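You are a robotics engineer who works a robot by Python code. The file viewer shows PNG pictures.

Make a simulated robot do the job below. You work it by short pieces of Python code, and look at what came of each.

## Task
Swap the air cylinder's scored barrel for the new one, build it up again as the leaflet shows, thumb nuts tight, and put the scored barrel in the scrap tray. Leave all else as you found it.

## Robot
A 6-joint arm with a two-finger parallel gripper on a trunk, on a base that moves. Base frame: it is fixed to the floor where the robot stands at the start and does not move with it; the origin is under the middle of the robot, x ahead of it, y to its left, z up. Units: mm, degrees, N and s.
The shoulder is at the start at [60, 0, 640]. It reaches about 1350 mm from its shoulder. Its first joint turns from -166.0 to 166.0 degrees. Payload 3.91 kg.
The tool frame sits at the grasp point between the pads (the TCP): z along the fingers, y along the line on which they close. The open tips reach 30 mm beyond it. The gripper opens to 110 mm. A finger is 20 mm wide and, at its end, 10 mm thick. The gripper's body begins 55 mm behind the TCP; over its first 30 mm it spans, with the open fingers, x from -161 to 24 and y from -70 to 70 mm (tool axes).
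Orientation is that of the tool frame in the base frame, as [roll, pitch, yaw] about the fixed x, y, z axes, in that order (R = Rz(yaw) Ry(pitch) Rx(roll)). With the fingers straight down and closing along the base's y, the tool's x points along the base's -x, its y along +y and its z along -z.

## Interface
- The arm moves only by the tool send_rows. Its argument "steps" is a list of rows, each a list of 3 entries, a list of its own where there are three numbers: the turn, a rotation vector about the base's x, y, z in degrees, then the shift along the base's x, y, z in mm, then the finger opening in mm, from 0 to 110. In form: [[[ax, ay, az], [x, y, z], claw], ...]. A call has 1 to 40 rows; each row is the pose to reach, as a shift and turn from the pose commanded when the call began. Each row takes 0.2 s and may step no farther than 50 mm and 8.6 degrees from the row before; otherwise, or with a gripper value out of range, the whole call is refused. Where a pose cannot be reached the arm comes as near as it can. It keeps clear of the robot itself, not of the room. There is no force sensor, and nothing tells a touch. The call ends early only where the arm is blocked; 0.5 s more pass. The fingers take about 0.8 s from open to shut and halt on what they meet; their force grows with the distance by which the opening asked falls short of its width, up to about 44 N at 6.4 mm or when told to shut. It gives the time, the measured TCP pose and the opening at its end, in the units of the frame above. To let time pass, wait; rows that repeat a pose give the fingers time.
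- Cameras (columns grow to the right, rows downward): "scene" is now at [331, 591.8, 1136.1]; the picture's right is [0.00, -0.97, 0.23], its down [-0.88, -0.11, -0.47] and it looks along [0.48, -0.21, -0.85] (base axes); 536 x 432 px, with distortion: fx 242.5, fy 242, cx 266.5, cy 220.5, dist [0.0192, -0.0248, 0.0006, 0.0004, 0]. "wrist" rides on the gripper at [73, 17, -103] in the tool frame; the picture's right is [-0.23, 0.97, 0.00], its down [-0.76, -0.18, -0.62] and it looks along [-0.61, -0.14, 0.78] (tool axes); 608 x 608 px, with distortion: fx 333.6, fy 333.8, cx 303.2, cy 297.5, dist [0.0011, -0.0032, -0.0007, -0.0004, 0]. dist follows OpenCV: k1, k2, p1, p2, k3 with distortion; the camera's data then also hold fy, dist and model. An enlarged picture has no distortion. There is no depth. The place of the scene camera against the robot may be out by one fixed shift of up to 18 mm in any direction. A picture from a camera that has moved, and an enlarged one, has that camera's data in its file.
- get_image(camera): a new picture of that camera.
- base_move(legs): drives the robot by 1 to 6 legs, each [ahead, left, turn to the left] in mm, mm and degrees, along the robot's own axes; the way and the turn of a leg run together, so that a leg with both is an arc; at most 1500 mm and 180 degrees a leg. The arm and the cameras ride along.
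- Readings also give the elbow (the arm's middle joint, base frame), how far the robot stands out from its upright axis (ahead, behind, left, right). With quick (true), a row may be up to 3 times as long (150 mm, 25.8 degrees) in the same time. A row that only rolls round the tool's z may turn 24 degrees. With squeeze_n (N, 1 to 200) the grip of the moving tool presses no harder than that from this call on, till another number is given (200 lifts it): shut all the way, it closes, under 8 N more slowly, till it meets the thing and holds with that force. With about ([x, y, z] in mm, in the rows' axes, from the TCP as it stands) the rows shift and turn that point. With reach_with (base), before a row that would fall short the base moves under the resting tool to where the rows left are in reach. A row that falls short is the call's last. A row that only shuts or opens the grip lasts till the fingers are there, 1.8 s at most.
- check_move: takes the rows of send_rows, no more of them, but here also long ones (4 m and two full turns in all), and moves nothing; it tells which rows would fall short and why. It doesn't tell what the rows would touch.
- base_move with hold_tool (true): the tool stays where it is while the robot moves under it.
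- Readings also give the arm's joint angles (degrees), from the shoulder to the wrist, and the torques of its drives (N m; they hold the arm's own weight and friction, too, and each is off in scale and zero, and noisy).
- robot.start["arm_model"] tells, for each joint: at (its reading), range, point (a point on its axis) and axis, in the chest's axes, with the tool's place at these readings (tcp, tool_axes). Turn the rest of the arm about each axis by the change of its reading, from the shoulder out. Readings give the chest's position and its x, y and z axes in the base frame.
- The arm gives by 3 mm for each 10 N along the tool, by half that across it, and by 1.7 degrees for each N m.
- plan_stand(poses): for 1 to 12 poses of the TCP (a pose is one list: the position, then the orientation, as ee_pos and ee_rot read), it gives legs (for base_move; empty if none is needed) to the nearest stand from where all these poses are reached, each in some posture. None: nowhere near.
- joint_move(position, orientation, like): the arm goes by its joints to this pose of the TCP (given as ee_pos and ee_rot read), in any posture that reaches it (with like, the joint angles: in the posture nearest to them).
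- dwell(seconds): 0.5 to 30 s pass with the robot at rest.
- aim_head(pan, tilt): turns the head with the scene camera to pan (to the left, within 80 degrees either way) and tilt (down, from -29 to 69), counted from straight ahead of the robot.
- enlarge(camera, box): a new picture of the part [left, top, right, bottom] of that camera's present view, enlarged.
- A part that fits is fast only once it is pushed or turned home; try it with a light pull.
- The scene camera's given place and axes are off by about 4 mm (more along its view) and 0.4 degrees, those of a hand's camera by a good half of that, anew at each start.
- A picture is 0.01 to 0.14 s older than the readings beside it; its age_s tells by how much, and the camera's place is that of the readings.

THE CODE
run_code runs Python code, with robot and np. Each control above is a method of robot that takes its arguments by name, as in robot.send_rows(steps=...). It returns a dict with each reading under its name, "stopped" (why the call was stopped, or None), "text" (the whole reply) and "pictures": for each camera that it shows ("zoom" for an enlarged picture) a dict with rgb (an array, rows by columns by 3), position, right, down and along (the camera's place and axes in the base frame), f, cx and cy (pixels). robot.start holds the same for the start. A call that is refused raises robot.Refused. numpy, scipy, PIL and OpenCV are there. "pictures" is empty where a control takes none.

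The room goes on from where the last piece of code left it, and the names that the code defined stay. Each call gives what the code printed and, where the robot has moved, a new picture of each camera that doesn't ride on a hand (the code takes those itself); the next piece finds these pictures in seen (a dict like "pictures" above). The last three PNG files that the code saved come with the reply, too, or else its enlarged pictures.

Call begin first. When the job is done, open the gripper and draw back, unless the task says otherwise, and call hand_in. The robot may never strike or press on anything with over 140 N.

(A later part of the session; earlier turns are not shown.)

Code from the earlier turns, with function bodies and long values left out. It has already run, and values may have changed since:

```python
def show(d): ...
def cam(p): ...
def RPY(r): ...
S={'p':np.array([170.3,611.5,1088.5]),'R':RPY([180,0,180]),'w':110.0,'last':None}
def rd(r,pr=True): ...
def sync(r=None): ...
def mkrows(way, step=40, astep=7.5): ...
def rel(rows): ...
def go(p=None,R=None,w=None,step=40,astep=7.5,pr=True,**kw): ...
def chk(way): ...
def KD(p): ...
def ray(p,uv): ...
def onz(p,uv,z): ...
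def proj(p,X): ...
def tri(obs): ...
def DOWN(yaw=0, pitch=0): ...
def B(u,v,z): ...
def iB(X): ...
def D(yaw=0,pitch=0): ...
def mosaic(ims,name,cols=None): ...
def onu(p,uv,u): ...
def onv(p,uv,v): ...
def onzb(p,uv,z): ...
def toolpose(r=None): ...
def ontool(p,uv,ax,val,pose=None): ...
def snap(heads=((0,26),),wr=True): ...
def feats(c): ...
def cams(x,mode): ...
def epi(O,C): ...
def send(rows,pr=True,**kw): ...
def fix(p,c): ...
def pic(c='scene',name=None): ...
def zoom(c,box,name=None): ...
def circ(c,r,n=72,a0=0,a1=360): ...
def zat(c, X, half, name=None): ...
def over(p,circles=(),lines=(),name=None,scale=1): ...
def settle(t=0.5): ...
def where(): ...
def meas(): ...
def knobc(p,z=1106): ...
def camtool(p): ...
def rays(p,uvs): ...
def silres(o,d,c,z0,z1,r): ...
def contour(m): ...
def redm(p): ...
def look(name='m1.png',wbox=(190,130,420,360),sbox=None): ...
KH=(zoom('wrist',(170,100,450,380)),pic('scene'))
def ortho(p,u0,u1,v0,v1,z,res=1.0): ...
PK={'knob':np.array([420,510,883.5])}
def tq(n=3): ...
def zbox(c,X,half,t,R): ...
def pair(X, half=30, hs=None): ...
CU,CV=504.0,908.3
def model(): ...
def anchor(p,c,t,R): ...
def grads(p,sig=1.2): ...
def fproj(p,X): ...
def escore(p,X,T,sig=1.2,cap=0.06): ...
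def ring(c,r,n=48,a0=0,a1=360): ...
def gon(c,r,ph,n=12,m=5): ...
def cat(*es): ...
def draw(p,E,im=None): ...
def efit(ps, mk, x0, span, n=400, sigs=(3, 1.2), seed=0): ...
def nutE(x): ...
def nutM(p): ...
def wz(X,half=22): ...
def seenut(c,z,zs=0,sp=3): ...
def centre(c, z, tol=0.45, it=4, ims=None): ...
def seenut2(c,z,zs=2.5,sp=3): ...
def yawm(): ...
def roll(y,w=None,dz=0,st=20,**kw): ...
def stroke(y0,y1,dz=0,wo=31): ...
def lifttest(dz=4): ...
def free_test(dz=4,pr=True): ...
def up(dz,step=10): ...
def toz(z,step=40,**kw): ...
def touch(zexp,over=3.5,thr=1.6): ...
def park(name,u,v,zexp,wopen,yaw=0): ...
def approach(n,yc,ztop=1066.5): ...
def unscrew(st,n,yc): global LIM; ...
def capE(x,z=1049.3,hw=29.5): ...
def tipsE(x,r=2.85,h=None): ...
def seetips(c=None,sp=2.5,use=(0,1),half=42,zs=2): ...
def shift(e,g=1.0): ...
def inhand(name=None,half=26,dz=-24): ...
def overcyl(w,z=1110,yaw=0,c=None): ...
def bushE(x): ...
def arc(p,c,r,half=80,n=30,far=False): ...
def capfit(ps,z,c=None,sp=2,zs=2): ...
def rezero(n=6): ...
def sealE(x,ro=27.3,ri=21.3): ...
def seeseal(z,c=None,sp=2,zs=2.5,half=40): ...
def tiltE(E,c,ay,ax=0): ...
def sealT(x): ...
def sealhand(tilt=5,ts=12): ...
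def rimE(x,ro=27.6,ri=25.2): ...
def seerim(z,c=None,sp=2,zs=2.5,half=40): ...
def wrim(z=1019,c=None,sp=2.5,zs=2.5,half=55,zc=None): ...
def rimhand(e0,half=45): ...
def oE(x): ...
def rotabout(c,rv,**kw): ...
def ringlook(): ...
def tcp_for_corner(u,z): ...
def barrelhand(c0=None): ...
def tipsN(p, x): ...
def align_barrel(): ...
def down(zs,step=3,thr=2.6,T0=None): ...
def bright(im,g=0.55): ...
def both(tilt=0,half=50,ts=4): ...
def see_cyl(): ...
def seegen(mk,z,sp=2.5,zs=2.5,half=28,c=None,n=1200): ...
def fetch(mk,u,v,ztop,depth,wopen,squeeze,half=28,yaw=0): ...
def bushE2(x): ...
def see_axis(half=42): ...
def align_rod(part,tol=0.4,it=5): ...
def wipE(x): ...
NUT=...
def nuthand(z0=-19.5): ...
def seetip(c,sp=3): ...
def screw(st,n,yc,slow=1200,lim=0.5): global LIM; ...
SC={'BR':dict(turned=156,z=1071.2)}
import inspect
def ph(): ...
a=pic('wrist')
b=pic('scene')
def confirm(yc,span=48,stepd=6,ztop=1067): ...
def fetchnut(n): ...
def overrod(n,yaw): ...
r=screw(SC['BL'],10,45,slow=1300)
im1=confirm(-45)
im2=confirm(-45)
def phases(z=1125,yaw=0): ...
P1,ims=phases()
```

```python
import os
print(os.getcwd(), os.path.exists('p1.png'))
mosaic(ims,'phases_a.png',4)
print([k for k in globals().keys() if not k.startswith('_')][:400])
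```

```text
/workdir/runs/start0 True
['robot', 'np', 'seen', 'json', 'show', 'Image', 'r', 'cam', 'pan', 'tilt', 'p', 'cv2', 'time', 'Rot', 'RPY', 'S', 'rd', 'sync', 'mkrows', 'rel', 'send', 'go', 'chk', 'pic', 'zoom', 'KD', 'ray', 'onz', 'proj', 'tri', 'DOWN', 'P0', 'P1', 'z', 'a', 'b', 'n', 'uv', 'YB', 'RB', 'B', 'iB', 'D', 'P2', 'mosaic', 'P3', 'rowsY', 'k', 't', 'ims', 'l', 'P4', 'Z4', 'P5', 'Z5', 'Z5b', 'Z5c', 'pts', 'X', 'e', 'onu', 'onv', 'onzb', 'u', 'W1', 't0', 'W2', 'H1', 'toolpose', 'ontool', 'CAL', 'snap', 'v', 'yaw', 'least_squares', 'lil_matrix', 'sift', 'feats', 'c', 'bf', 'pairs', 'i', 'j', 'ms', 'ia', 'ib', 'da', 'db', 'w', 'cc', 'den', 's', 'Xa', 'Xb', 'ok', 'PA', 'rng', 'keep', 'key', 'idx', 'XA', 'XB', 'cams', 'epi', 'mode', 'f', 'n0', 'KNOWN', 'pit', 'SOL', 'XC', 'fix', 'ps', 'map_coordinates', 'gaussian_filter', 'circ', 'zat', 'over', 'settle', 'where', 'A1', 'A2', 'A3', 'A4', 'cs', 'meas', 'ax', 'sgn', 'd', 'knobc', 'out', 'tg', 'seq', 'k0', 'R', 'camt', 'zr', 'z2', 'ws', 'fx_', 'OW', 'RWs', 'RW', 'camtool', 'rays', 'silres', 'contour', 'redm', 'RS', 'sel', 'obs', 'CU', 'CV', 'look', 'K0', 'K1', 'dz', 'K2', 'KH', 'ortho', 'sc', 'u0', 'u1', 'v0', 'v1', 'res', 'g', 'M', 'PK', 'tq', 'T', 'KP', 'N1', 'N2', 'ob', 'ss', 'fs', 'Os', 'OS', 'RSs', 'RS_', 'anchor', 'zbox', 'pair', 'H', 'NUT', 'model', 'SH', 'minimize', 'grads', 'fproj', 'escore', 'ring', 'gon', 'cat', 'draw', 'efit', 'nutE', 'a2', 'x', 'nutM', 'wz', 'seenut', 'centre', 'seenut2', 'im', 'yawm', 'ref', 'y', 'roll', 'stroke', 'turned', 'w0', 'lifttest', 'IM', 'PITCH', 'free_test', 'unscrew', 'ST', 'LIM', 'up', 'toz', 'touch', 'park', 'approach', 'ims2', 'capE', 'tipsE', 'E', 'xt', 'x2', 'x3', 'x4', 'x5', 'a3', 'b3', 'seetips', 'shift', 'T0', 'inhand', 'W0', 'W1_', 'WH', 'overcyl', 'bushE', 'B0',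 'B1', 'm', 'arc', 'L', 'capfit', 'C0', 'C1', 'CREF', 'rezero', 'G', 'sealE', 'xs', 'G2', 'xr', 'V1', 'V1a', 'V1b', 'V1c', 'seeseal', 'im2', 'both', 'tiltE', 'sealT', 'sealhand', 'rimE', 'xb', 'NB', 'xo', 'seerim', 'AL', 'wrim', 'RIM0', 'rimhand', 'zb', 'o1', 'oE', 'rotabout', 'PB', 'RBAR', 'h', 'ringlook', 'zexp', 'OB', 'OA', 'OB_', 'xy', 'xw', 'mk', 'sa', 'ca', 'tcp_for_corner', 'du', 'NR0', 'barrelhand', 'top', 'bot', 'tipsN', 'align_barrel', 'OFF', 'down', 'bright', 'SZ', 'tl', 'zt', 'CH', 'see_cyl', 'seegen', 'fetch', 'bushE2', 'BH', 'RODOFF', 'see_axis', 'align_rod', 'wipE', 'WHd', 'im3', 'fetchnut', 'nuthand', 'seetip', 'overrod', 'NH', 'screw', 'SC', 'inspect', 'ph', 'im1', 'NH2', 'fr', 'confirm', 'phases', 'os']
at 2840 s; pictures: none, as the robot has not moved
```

View /workdir/runs/start0/phases_a.png

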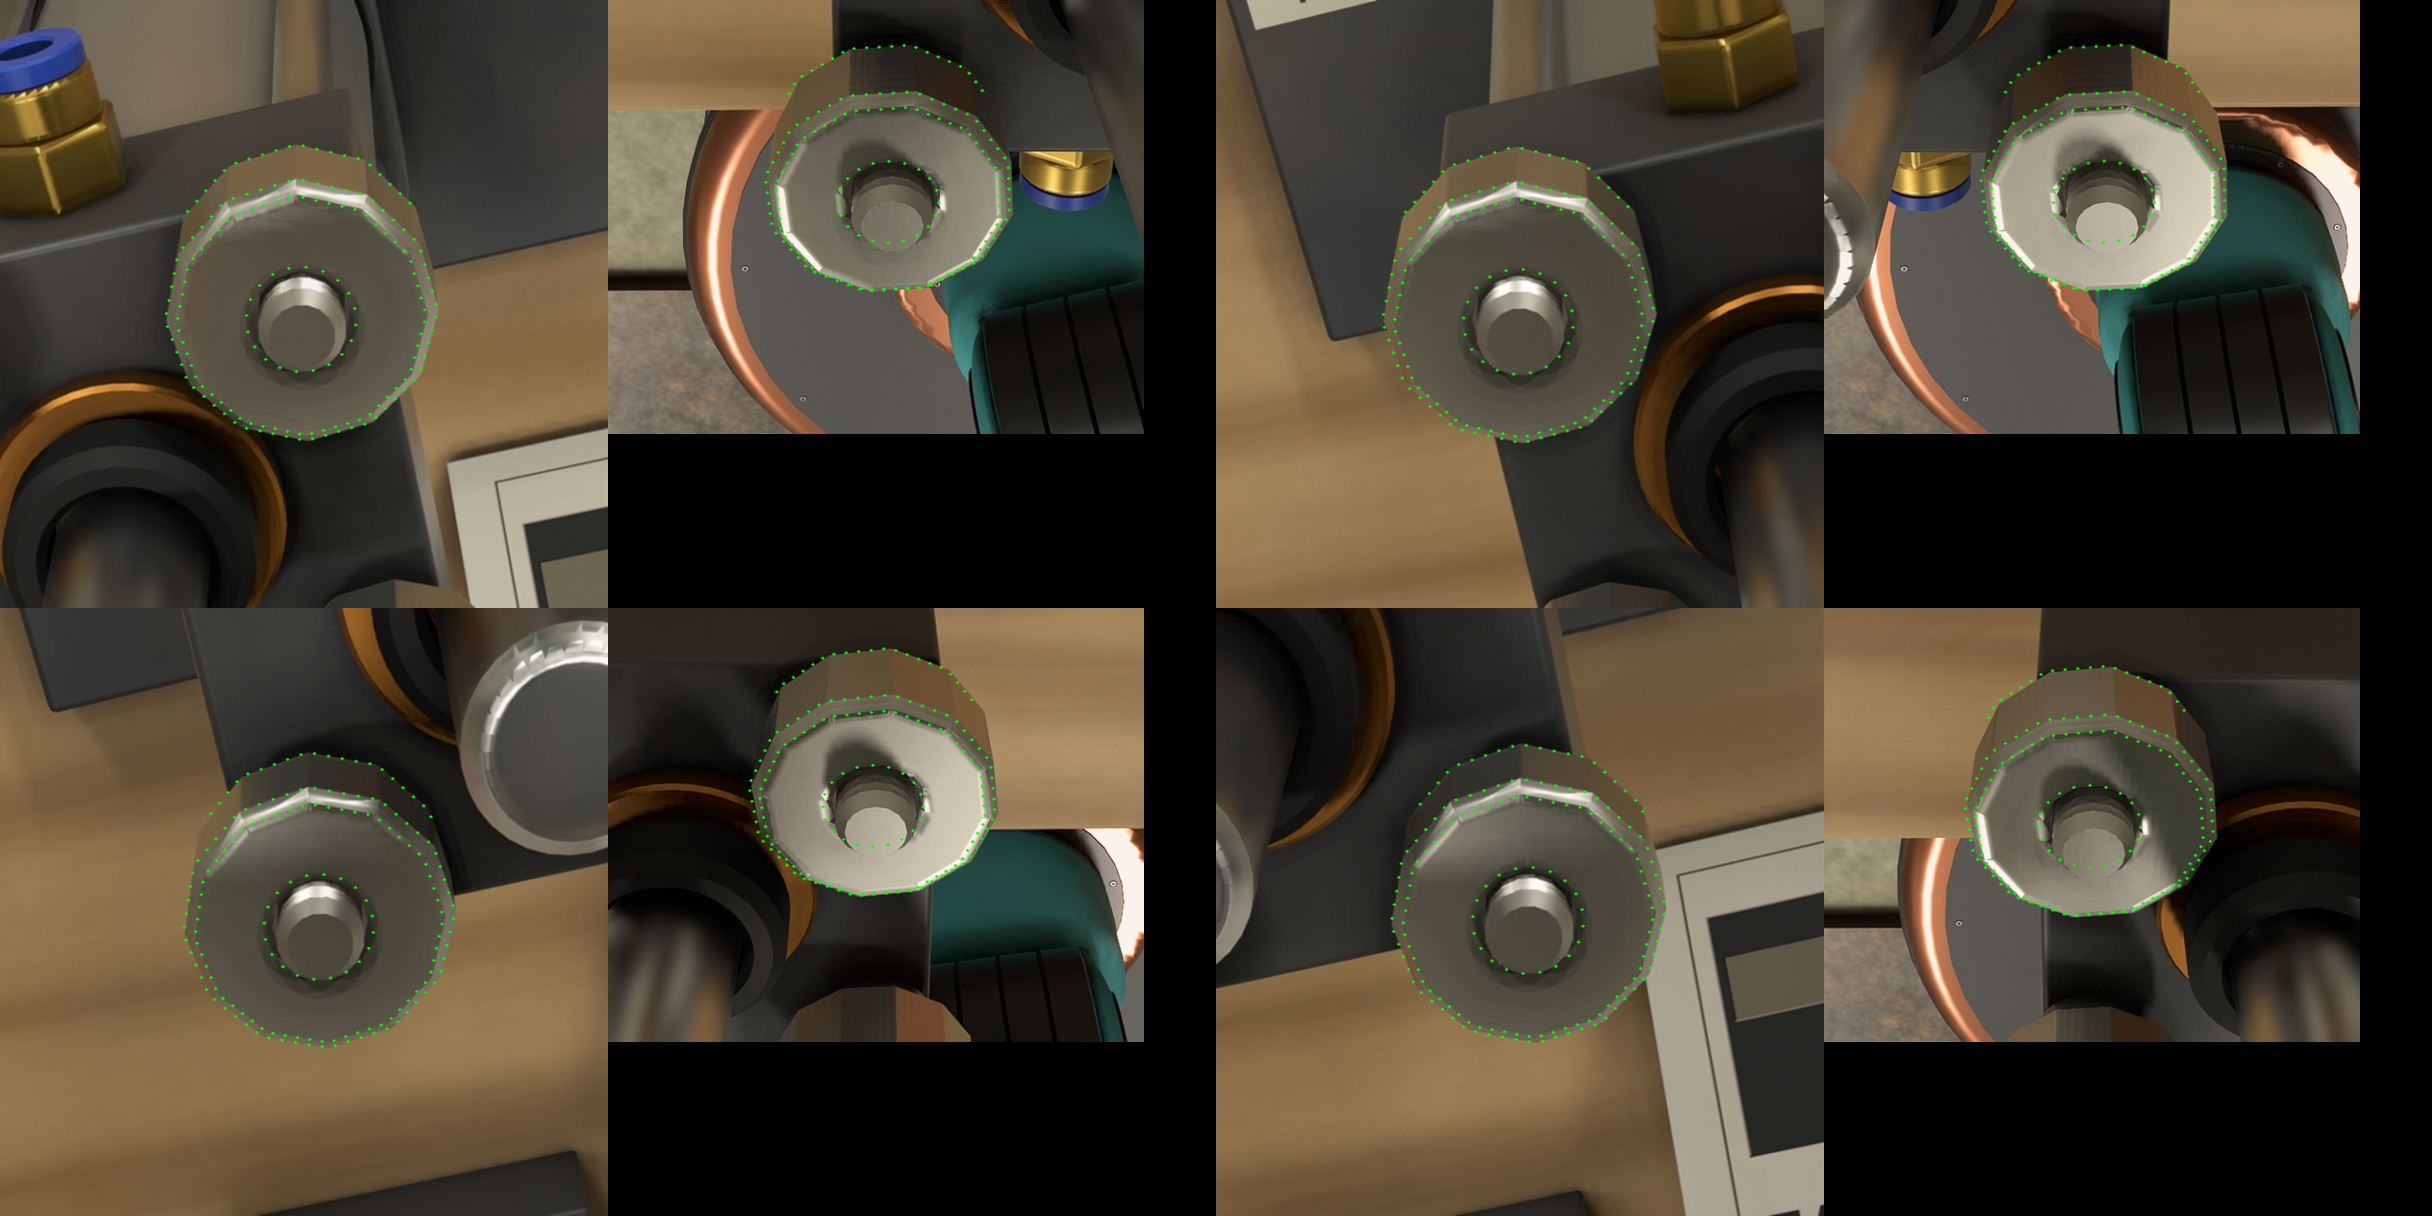

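```python
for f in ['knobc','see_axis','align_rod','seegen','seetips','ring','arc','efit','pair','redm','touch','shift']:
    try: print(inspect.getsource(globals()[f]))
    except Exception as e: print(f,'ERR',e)
print(KH, PK['knob'])
go(B(420,511.5,1160),D(0),w=68,pr=False); toz(930,25); settle()
a,b=pair((420,511.5,870),40,40); mosaic([a['rgb'],b['rgb']],'k1.png')
```

```text
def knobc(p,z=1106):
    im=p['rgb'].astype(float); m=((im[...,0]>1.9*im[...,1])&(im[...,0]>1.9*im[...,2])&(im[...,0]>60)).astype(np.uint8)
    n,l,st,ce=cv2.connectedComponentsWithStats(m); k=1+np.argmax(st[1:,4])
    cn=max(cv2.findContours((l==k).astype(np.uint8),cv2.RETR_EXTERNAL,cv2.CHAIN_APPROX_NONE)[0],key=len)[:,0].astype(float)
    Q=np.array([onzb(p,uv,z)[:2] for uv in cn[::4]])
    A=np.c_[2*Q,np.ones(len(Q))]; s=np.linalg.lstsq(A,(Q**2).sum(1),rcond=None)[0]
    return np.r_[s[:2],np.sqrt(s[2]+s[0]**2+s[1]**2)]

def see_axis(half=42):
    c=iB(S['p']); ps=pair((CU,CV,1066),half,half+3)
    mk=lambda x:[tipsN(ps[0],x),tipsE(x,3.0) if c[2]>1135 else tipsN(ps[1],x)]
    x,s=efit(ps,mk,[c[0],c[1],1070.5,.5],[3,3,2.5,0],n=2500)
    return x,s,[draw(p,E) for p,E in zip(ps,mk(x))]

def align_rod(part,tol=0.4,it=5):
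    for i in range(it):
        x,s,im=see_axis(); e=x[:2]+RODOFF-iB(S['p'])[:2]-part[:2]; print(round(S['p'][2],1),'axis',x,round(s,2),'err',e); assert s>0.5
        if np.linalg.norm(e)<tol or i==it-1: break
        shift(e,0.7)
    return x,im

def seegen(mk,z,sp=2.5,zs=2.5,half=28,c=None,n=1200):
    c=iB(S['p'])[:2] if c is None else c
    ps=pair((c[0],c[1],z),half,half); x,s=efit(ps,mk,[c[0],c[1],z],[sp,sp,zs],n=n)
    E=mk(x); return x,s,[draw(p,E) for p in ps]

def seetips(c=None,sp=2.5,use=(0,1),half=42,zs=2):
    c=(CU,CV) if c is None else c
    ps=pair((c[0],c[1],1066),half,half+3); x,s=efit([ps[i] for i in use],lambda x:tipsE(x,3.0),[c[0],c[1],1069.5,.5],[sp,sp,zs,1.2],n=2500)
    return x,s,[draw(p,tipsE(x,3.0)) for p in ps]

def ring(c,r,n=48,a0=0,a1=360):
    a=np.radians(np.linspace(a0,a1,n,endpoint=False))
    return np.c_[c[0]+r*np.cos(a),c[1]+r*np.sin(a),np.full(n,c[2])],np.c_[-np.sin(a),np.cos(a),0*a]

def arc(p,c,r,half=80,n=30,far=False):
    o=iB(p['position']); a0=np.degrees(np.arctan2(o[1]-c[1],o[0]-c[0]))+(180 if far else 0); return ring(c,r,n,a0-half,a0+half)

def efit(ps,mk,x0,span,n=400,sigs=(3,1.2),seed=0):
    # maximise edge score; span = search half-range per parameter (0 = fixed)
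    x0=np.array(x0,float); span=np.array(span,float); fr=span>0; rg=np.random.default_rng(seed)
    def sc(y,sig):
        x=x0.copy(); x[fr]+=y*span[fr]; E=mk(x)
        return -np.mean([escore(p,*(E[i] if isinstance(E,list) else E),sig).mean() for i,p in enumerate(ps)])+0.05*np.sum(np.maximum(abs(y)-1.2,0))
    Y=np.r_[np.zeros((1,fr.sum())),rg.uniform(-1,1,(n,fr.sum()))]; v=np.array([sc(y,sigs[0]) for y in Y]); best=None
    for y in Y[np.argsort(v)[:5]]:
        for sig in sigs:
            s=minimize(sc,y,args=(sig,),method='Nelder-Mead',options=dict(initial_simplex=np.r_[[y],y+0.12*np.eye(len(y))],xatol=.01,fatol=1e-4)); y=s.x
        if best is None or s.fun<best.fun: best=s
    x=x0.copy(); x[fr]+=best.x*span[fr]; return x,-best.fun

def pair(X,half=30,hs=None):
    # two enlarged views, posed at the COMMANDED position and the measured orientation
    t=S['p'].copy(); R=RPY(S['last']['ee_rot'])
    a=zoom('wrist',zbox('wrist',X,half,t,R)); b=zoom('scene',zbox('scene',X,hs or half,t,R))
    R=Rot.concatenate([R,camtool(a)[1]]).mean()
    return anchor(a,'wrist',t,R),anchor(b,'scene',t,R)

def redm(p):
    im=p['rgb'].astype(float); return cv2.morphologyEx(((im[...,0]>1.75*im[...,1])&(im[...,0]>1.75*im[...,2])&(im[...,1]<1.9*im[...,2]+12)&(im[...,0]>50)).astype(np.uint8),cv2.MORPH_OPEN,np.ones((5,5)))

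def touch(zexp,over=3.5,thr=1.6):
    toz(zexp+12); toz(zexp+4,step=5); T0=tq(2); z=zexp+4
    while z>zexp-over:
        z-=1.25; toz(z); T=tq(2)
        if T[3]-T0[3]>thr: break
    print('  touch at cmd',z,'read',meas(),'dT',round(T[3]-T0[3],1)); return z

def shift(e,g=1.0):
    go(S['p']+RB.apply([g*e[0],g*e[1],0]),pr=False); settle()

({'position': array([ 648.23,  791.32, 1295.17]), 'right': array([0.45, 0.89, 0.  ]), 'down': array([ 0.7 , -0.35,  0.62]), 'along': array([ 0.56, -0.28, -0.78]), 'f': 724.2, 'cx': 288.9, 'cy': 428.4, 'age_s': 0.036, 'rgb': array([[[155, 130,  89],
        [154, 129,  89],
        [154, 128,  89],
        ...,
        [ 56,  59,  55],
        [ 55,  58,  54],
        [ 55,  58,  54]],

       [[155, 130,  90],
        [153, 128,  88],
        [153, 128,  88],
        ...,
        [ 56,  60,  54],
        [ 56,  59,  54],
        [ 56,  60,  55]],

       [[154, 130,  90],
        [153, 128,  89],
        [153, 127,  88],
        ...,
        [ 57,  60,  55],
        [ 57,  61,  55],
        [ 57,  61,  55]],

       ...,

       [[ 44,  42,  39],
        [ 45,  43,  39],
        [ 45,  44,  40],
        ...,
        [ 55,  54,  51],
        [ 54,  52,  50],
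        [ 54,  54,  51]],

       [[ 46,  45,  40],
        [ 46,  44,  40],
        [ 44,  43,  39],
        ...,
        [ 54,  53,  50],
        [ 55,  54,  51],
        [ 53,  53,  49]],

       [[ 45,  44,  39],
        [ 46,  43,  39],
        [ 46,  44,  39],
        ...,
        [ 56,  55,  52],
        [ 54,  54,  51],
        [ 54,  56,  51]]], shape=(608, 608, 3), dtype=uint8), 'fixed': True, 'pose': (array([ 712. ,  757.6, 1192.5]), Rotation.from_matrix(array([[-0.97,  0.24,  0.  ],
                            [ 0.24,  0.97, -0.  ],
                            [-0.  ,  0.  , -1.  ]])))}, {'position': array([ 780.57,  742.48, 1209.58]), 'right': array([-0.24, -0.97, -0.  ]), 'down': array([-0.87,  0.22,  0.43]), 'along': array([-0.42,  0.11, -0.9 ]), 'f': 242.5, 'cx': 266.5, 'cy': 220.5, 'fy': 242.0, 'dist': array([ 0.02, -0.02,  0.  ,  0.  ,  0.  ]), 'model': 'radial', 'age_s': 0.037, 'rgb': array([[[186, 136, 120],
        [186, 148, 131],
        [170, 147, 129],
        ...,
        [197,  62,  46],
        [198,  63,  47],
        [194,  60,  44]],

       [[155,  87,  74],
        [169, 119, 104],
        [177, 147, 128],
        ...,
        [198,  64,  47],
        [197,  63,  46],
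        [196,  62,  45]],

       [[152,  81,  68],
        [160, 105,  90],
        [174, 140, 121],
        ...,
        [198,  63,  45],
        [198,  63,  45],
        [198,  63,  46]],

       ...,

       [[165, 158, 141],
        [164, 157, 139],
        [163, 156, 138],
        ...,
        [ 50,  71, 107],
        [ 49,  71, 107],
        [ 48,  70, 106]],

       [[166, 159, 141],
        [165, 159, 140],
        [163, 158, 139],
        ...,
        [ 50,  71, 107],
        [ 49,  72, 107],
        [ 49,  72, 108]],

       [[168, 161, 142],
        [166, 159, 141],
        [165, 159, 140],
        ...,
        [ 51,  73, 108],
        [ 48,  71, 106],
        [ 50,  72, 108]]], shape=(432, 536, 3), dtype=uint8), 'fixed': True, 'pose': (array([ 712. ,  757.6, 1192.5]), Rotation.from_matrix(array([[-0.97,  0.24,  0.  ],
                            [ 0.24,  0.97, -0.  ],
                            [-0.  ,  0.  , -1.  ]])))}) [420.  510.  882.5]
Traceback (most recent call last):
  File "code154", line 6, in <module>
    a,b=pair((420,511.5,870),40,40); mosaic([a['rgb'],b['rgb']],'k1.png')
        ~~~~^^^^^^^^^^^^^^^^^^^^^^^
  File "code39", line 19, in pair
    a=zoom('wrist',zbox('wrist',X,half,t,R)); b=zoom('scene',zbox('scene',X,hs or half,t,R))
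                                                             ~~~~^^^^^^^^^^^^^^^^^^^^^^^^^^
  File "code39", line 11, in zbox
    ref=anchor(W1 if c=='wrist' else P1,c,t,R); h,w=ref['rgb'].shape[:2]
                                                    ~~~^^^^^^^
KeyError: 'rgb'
at 2846 s; pictures: scene, 4595_zoom.png
```

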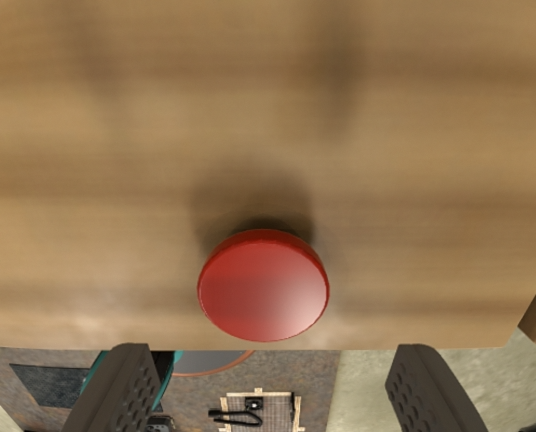

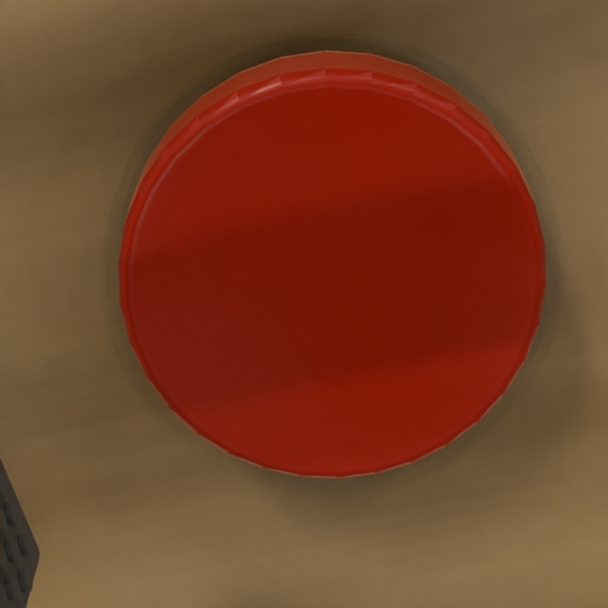

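```python
PH1=P1
P1=pic('scene')
def knobE(p,x,r=26.75,hh=9.0):
    # far arc of the upper outer edge, near arc of the lower outer edge
    return cat(arc(p,(x[0],x[1],x[2]-1.5),r,85,40,far=True),arc(p,(x[0],x[1],x[2]-1.5-hh),r,70,30))
def seeknob(z,sp=3,zs=3,free=False,half=38):
    c=iB(S['p'])[:2]; ps=pair((c[0],c[1],z-4),half,half)
    mk=lambda x:[knobE(p,x,x[3],x[4]) for p in ps]
    x,s=efit(ps,mk,[c[0],c[1],z,KR,KHH],[sp,sp,zs,1.0*free,3.0*free],n=1500)
    return x,s,[draw(p,E) for p,E in zip(ps,mk(x))]
KR,KHH=26.75,8.0
x,s,im=seeknob(870,sp=4,free=True); print(x,s); mosaic(im,'k1.png')
```

```text
[418.58 514.76 872.67  26.59   9.33] 0.9197895589178151
at 2846 s; pictures: k1.png
```

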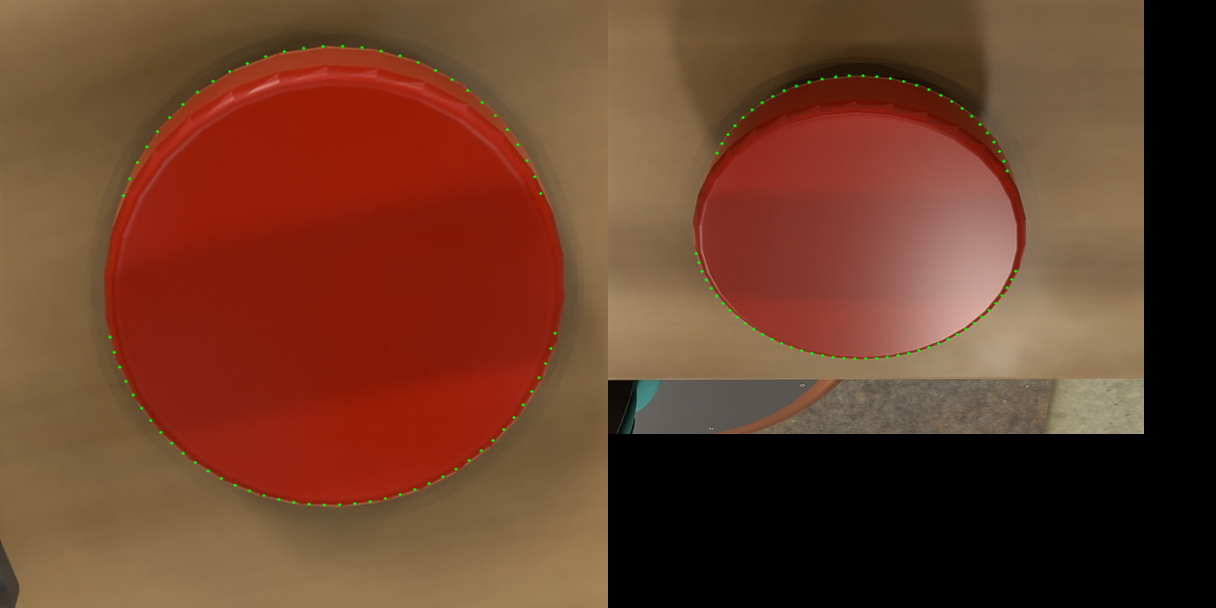

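```python
KR,KHH=26.6,9.3
e=x[:3]-iB(S['p']); shift(e,0.9); toz(895,8); toz(884,4); settle()
for i in range(4):
    x,s,im=seeknob(872.5,sp=2.5,zs=2); e=x[:3]-iB(S['p']); print(e,round(s,2))
    if np.linalg.norm(e[:2])<0.6 or i==3: break
    shift(e,0.7)
go(w=0,pr=False,squeeze_n=200); settle(); where()
up(4,2); settle(); up(12,3); settle()
x,s,im=seeknob(S['p'][2]-11.5,sp=2.5,zs=2.5); KHD=x[:3]-iB(S['p']); print('in hand',KHD,round(s,2),S['last']['width'])
mosaic(im,'k2.png')
```

```text
[ 1.26 -2.58 -9.96] 0.61
[ 0.33 -0.64 -8.72] 0.62
[-0.37 -0.3  -9.17] 0.63
at [421.39 513.56 881.3 ] ang [-0.1  0.3  0. ] cmd [419.83 512.18 884.  ] w 52.8 t 2853.8
in hand [-0.33  0.1  -8.94] 0.62 52.8
at 2857 s; pictures: scene, k2.png
```

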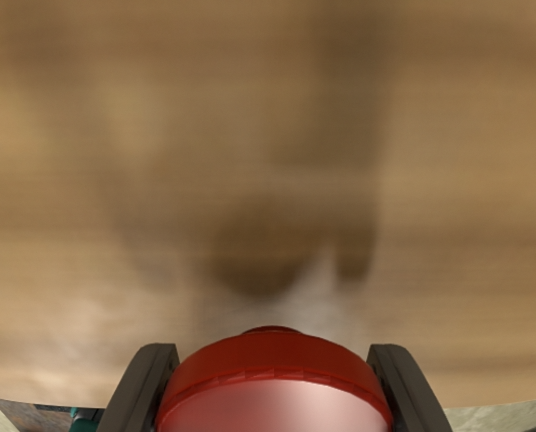

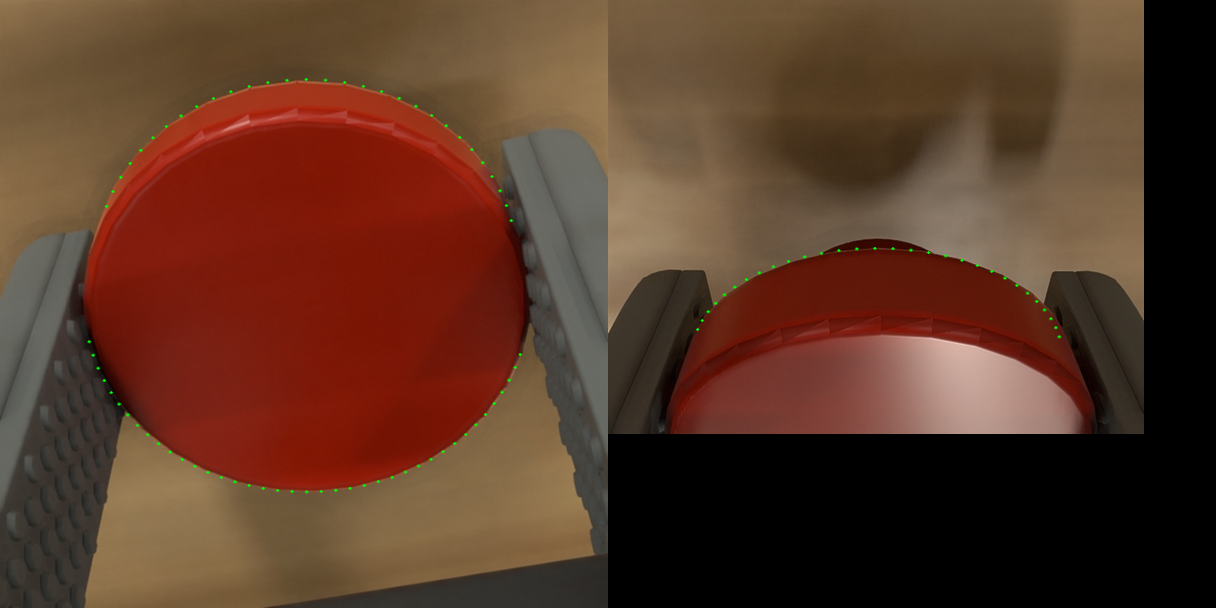

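```python
up(20,5); toz(1200,14); go(B(CU+0.5,CV-0.3,1200),D(0),step=14,pr=False); toz(1180,6); settle()
x,s,im0=seeknob(S['p'][2]-9,sp=2.5,zs=2.5); KHD=x[:3]-iB(S['p']); print('in hand',KHD,round(s,2),S['last']['width'])
def rodE(p,x): return cat(ring(x,x[3],32),arc(p,(x[0],x[1],x[2]-x[4]),8.0,80,20))
def seerod(sp=2.5,free=False):
    c=iB(S['p'])[:2]; ps=pair((c[0],c[1],1100),20,20)
    mk=lambda x:[rodE(p,x) for p in ps]
    x,s=efit(ps,mk,[c[0],c[1],1102,RR,RC],[sp,sp,2.5,1.0*free,1.0*free],n=2500)
    return x,s,[draw(p,E) for p,E in zip(ps,mk(x))]
RR,RC=6.5,1.5
x,s,im=seerod(free=True); print(x,s); mosaic(im0+im,'k3.png',2)
```

```text
in hand [-0.85 -2.6  -6.35] 0.19 0.1
[ 504.78  908.65 1104.13    6.57    1.44] 0.7533383624210296
at 2872 s; pictures: scene, k3.png
```

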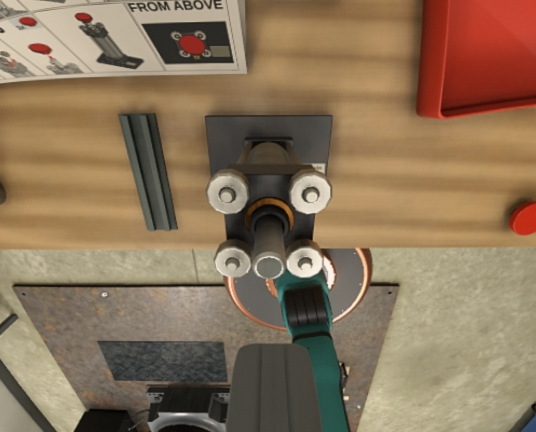

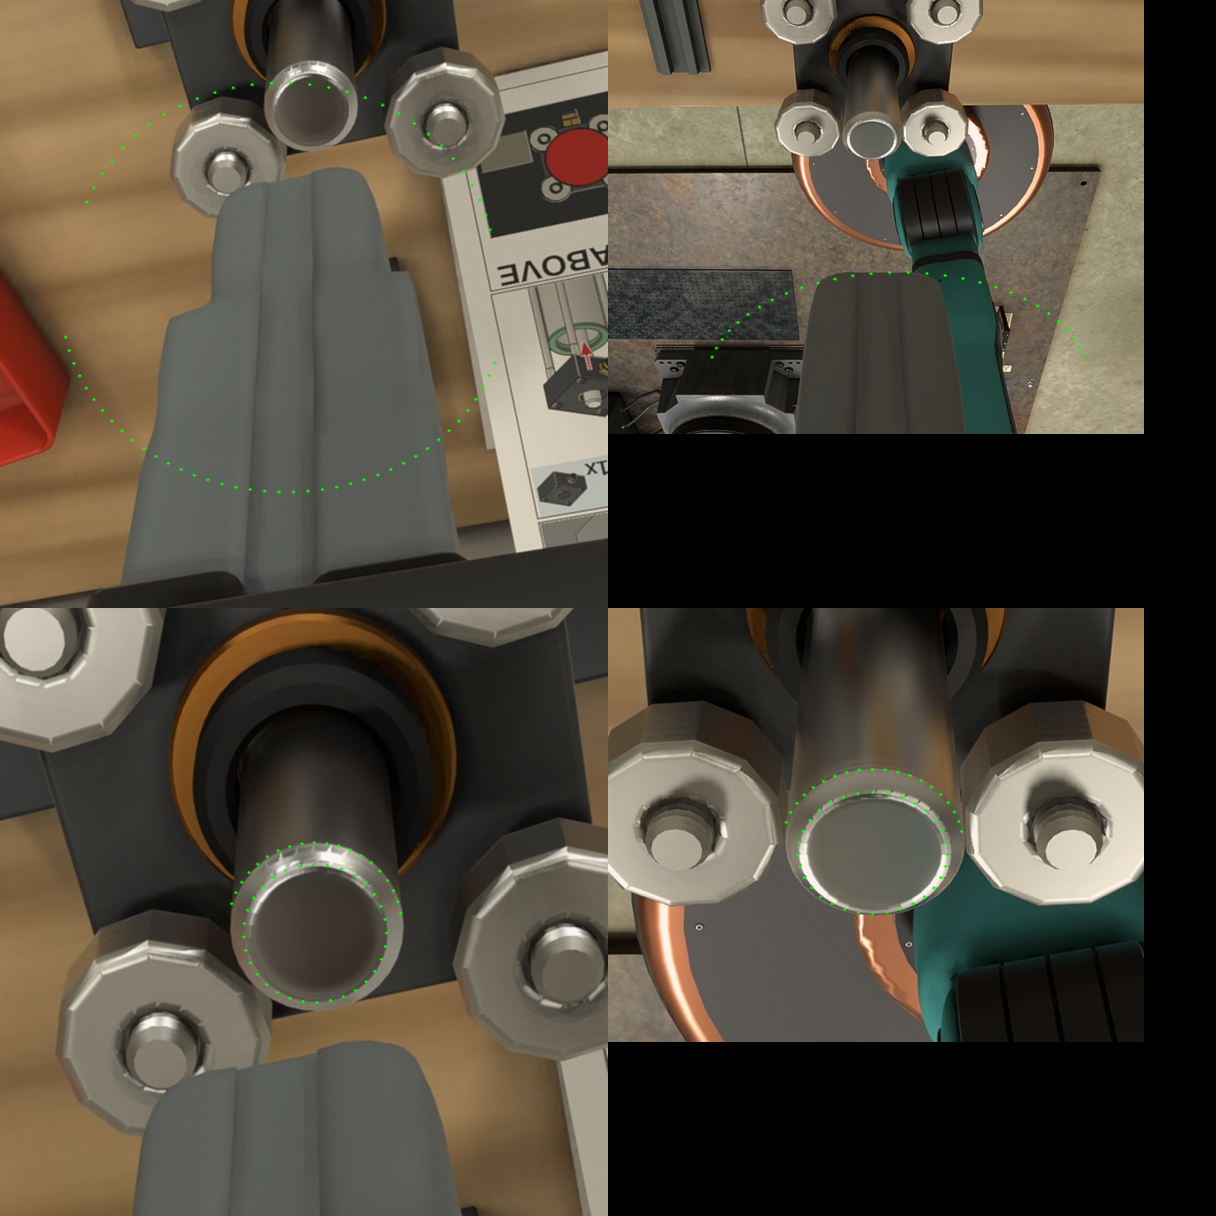

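```python
ROD=x.copy()
go(B(420,513,1180),D(0),w=68,pr=False); toz(960,25); settle()
a,b=pair((420,513,865),70,70); mosaic([a['rgb'],b['rgb']],'k4.png')
```

```text
at 2878 s; pictures: scene, k4.png
```

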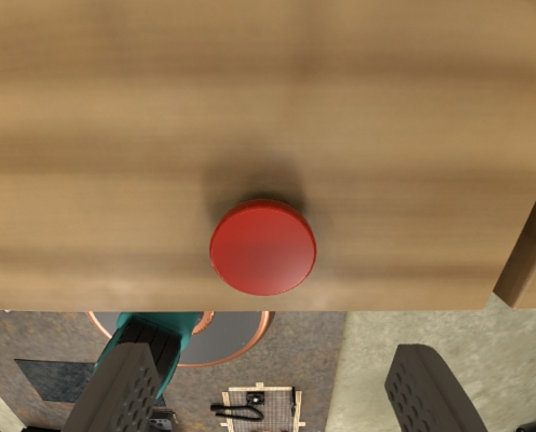

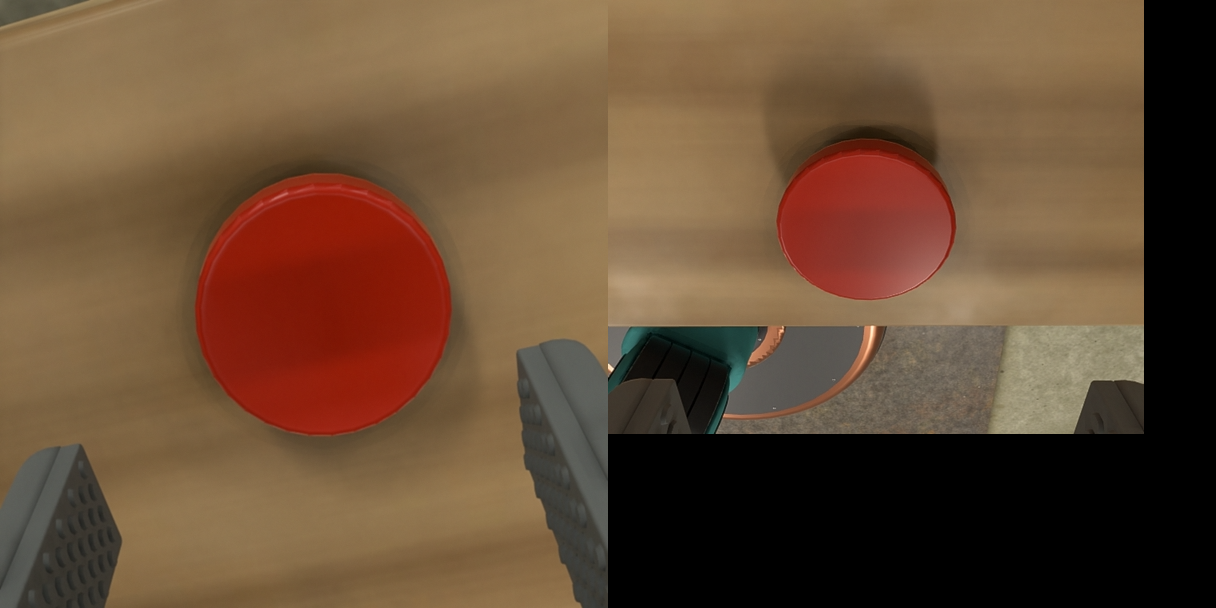

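```python
toz(925,12); settle()
x,s,im=seeknob(872.5,sp=7,zs=3); print(x,s); assert s>0.7
e=x[:3]-iB(S['p']); shift(e,0.8); toz(895,8); toz(884,4); settle()
for i in range(4):
    x,s,im=seeknob(873.5,sp=3,zs=2.5); e=x[:3]-iB(S['p']); print(e,round(s,2))
    if np.linalg.norm(e[:2])<0.6 or i==3: break
    shift(e,0.7)
go(w=0,pr=False,squeeze_n=200); settle(); where()
for dz,st in [(4,2),(8,3),(8,3),(10,4),(10,4),(15,5),(20,7),(30,10)]:
    up(dz,st); settle(); print(round(S['p'][2]),S['last']['width'],end=' | ')
    assert S['last']['width']>50
x,s,im=seeknob(S['p'][2]-9,sp=2.5,zs=2.5); KHD=x[:3]-iB(S['p']); print('in hand',KHD,round(s,2),S['last']['width'])
mosaic(im,'k5.png')
```

```text
[419.87 516.01 873.54  26.6    9.3 ] 0.9183451376842267
[-0.76  2.62 -9.6 ] 0.64
[ 0.2   0.74 -9.83] 0.63
[ 0.2   0.76 -9.86] 0.63
[-0.7   0.45 -9.61] 0.64
at [420.65 518.12 882.6 ] ang [ 0.2  0.4 -0.1] cmd [419.64 518.29 884.  ] w 52.5 t 2888.1
888 52.5 | 896 52.5 | 904 52.5 | 914 52.5 | 924 52.5 | 939 52.5 | 959 52.5 | 989 52.5 | in hand [-0.57  0.12 -9.4 ] 0.63 52.5
at 2900 s; pictures: scene, k5.png
```

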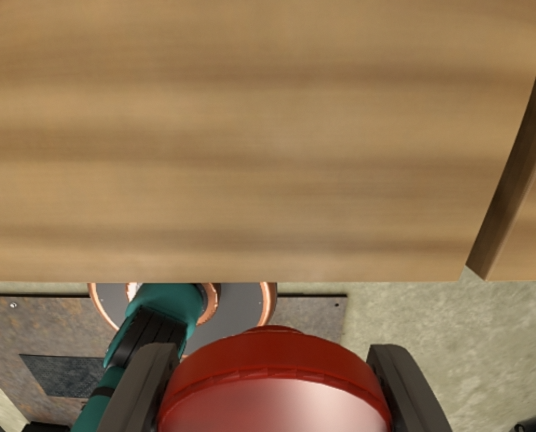

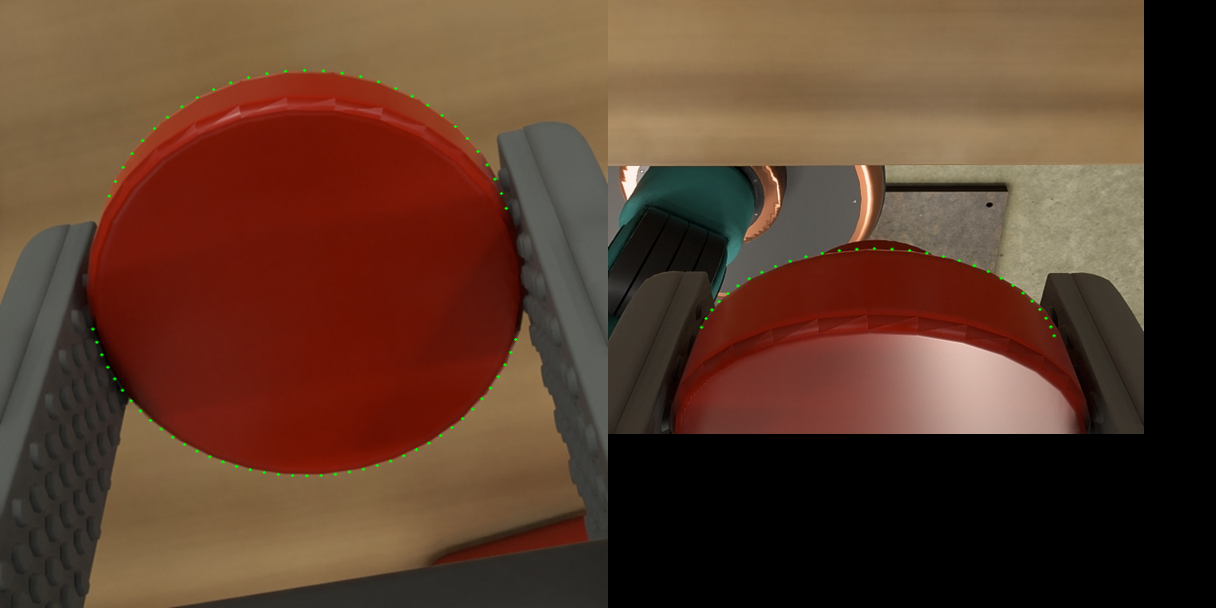

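```python
go(B(480,620,1040),D(0),step=12,pr=False); assert S['last']['width']>50
go(B(500,780,1190),D(0),step=12,pr=False); assert S['last']['width']>50
go(B(CU+0.8,CV,1190),D(0),step=12,pr=False); toz(1185,5); settle(); assert S['last']['width']>50
x,s,im0=seeknob(S['p'][2]-9,sp=2.5,zs=2.5); KHD=x[:3]-iB(S['p']); print('in hand',KHD,round(s,2),S['last']['width'])
RR,RC=6.57,1.44
x,s,im=seerod(); e=x[:2]-iB(S['p'])[:2]-KHD[:2]; print(x,s,e); mosaic(im0+im,'k6.png',2)
```

```text
in hand [-0.63  0.05 -9.5 ] 0.65 52.5
[ 505.01  908.85 1103.1     6.57    1.44] 0.6525781748458246 [0.84 0.5 ]
at 2911 s; pictures: scene, k6.png
```

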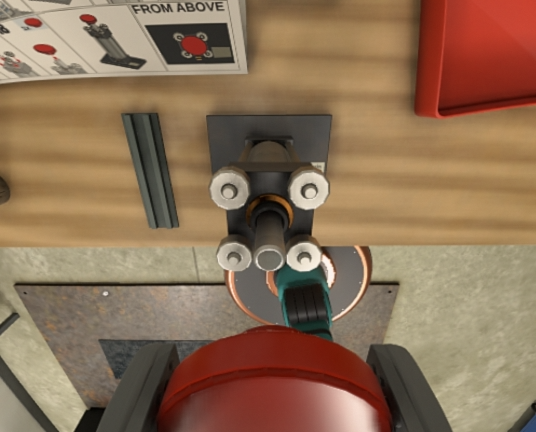

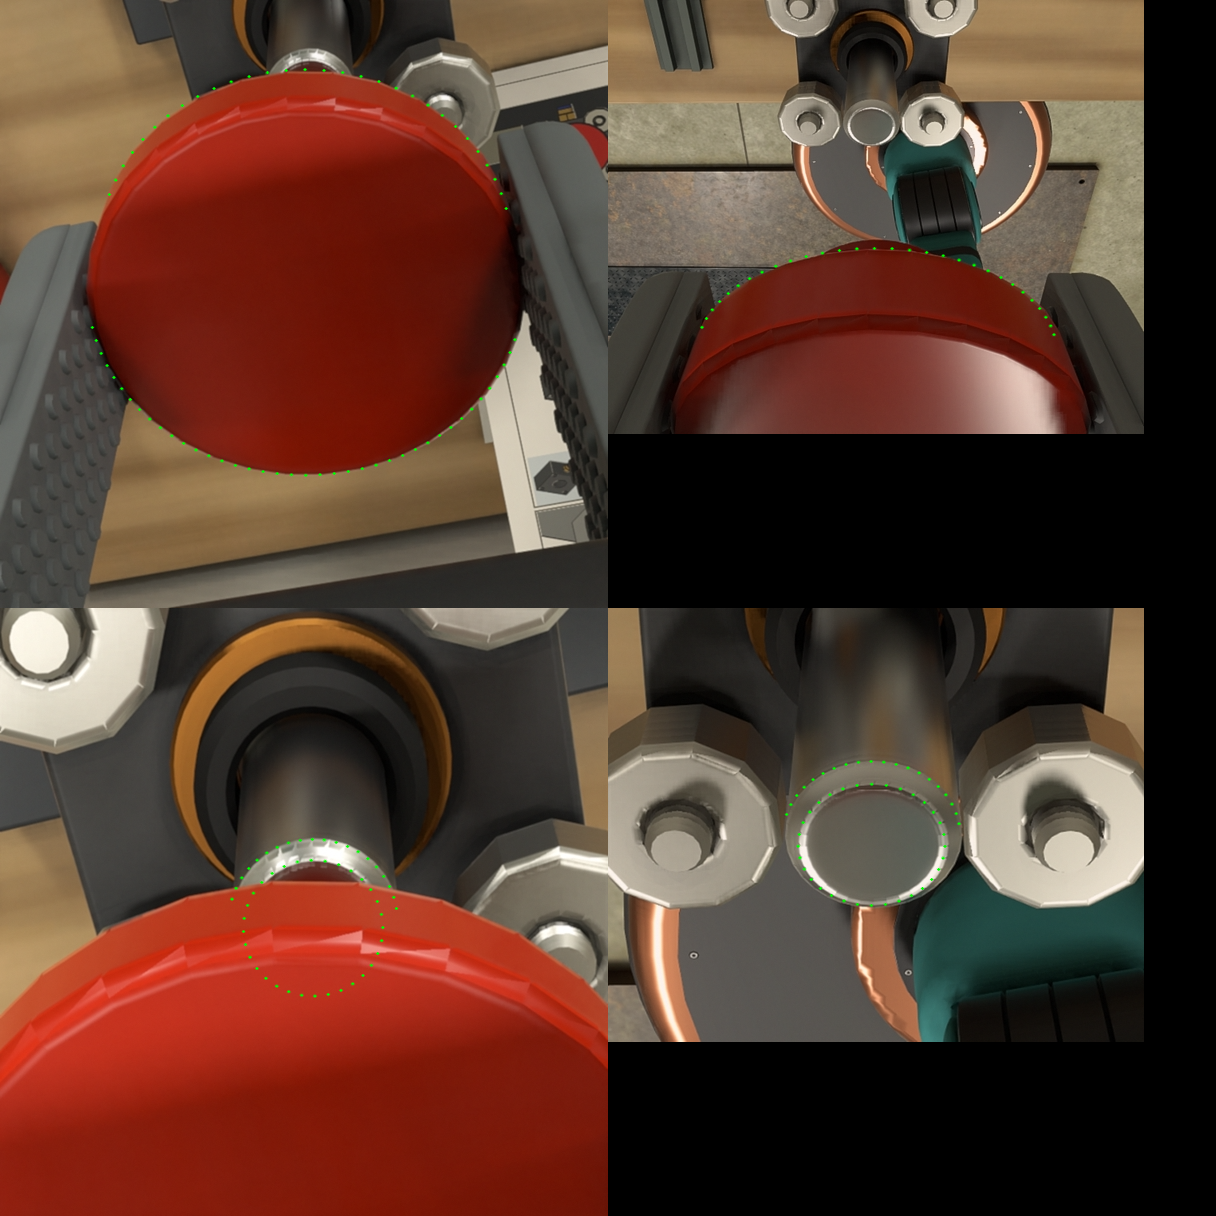

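```python
shift(e,0.7)
x,s,im=seerod(); e=x[:2]-iB(S['p'])[:2]-KHD[:2]; print(x,s,e)
zr=x[2]-S['p'][2]+meas()[2]; print('rod z (vs meas)',zr)
toz(1146,5); settle()
def seerod1(z,sp=2.5,zs=0):
    c=iB(S['p'])[:2]; ps=pair((c[0],c[1],1100),22,22)[1:]
    mk=lambda x:[rodE(p,x) for p in ps]
    x,s=efit(ps,mk,[c[0],c[1],z,RR,RC],[sp,sp,zs,0,0],n=1500)
    return x,s,[draw(p,E) for p,E in zip(ps,mk(x))]
x,s,im=seerod1(1103.0); e=x[:2]-iB(S['p'])[:2]-KHD[:2]; print(x,s,e); where()
x2,s2,im2=seerod1(1103.0,zs=2.5); print(x2,s2)
mosaic(im+im2,'k7.png',2)
```

```text
[ 505.39  908.63 1103.43    6.57    1.44] 0.656569034603869 [ 0.63 -0.07]
rod z (vs meas) 1101.4312315511904
[ 504.21  908.9  1103.      6.57    1.44] 0.5075713496018398 [-0.55  0.2 ]
at [ 506.06  907.05 1143.8 ] ang [ 0.1  0.4 -0.1] cmd [ 505.39  908.65 1146.  ] w 52.5 t 2914.8
[ 505.61  908.96 1104.35    6.57    1.44] 0.512437362088399
at 2915 s; pictures: scene, k7.png
```

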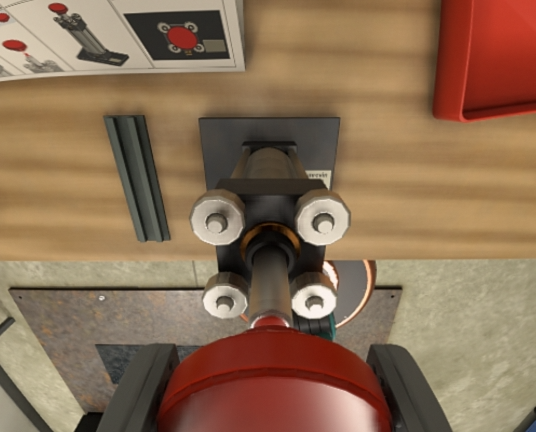

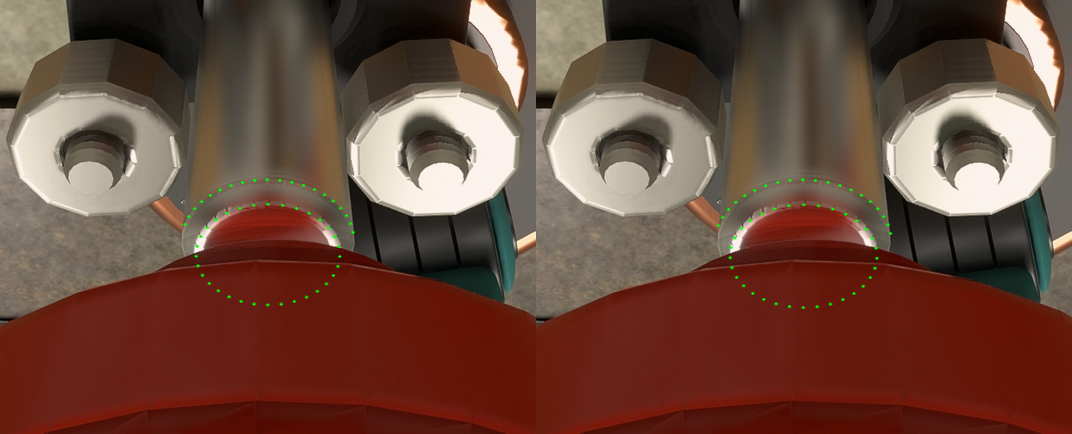

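```python
T0=tq(3)
r=down([1140,1137,1135,1133,1131,1129,1127,1125,1123.5,1122],step=2,thr=4.0,T0=T0)
where()
x,s,im0=seeknob(S['p'][2]-9,sp=2.5,zs=3.5); print('in hand',x[:3]-iB(S['p']),round(s,2),S['last']['width']); mosaic(im0,'k8.png')
```

```text
1140 [ 506.    908.48 1139.3 ] [ 0.53  0.39  0.05  0.04 -0.07  0.07  0.01]
1137 [ 504.71  909.5  1133.9 ] [-0.52  1.09 -0.09 -0.71 -0.02  0.    0.02]
1135 [ 504.16  909.26 1134.2 ] [-0.11 -0.49 -0.04 -0.18 -0.15  0.01  0.08]
1133 [ 506.41  908.9  1130.7 ] [-0.34  0.69  0.61 -0.23 -0.07  0.08 -0.03]
1131 [ 506.32  908.46 1129.2 ] [-0.95 -0.18  0.42 -0.82  0.02  0.09  0.04]
1129 [ 508.55  909.44 1128.1 ] [ 0.32 -0.3   0.22 -0.36  0.1  -0.05  0.02]
1127 [ 505.95  908.68 1125.6 ] [-0.14 -0.22  0.2  -0.46 -0.11 -0.08 -0.08]
1125 [ 506.66  909.17 1123.6 ] [-0.55 -0.69  0.06 -0.2   0.16  0.08 -0.03]
1123.5 [ 506.46  909.53 1122.9 ] [ 0.3   0.08 -0.3   0.43 -0.18 -0.01 -0.  ]
1122 [ 506.48  909.84 1122.8 ] [-0.13  1.65  0.05  1.58 -0.08 -0.06 -0.14]
at [ 506.48  909.84 1122.8 ] ang [ 0.2  0.4 -0.1] cmd [ 505.39  908.65 1122.  ] w 52.5 t 2932.6
in hand [-0.7   0.11 -9.49] 0.66 52.5
at 2933 s; pictures: scene, k8.png
```

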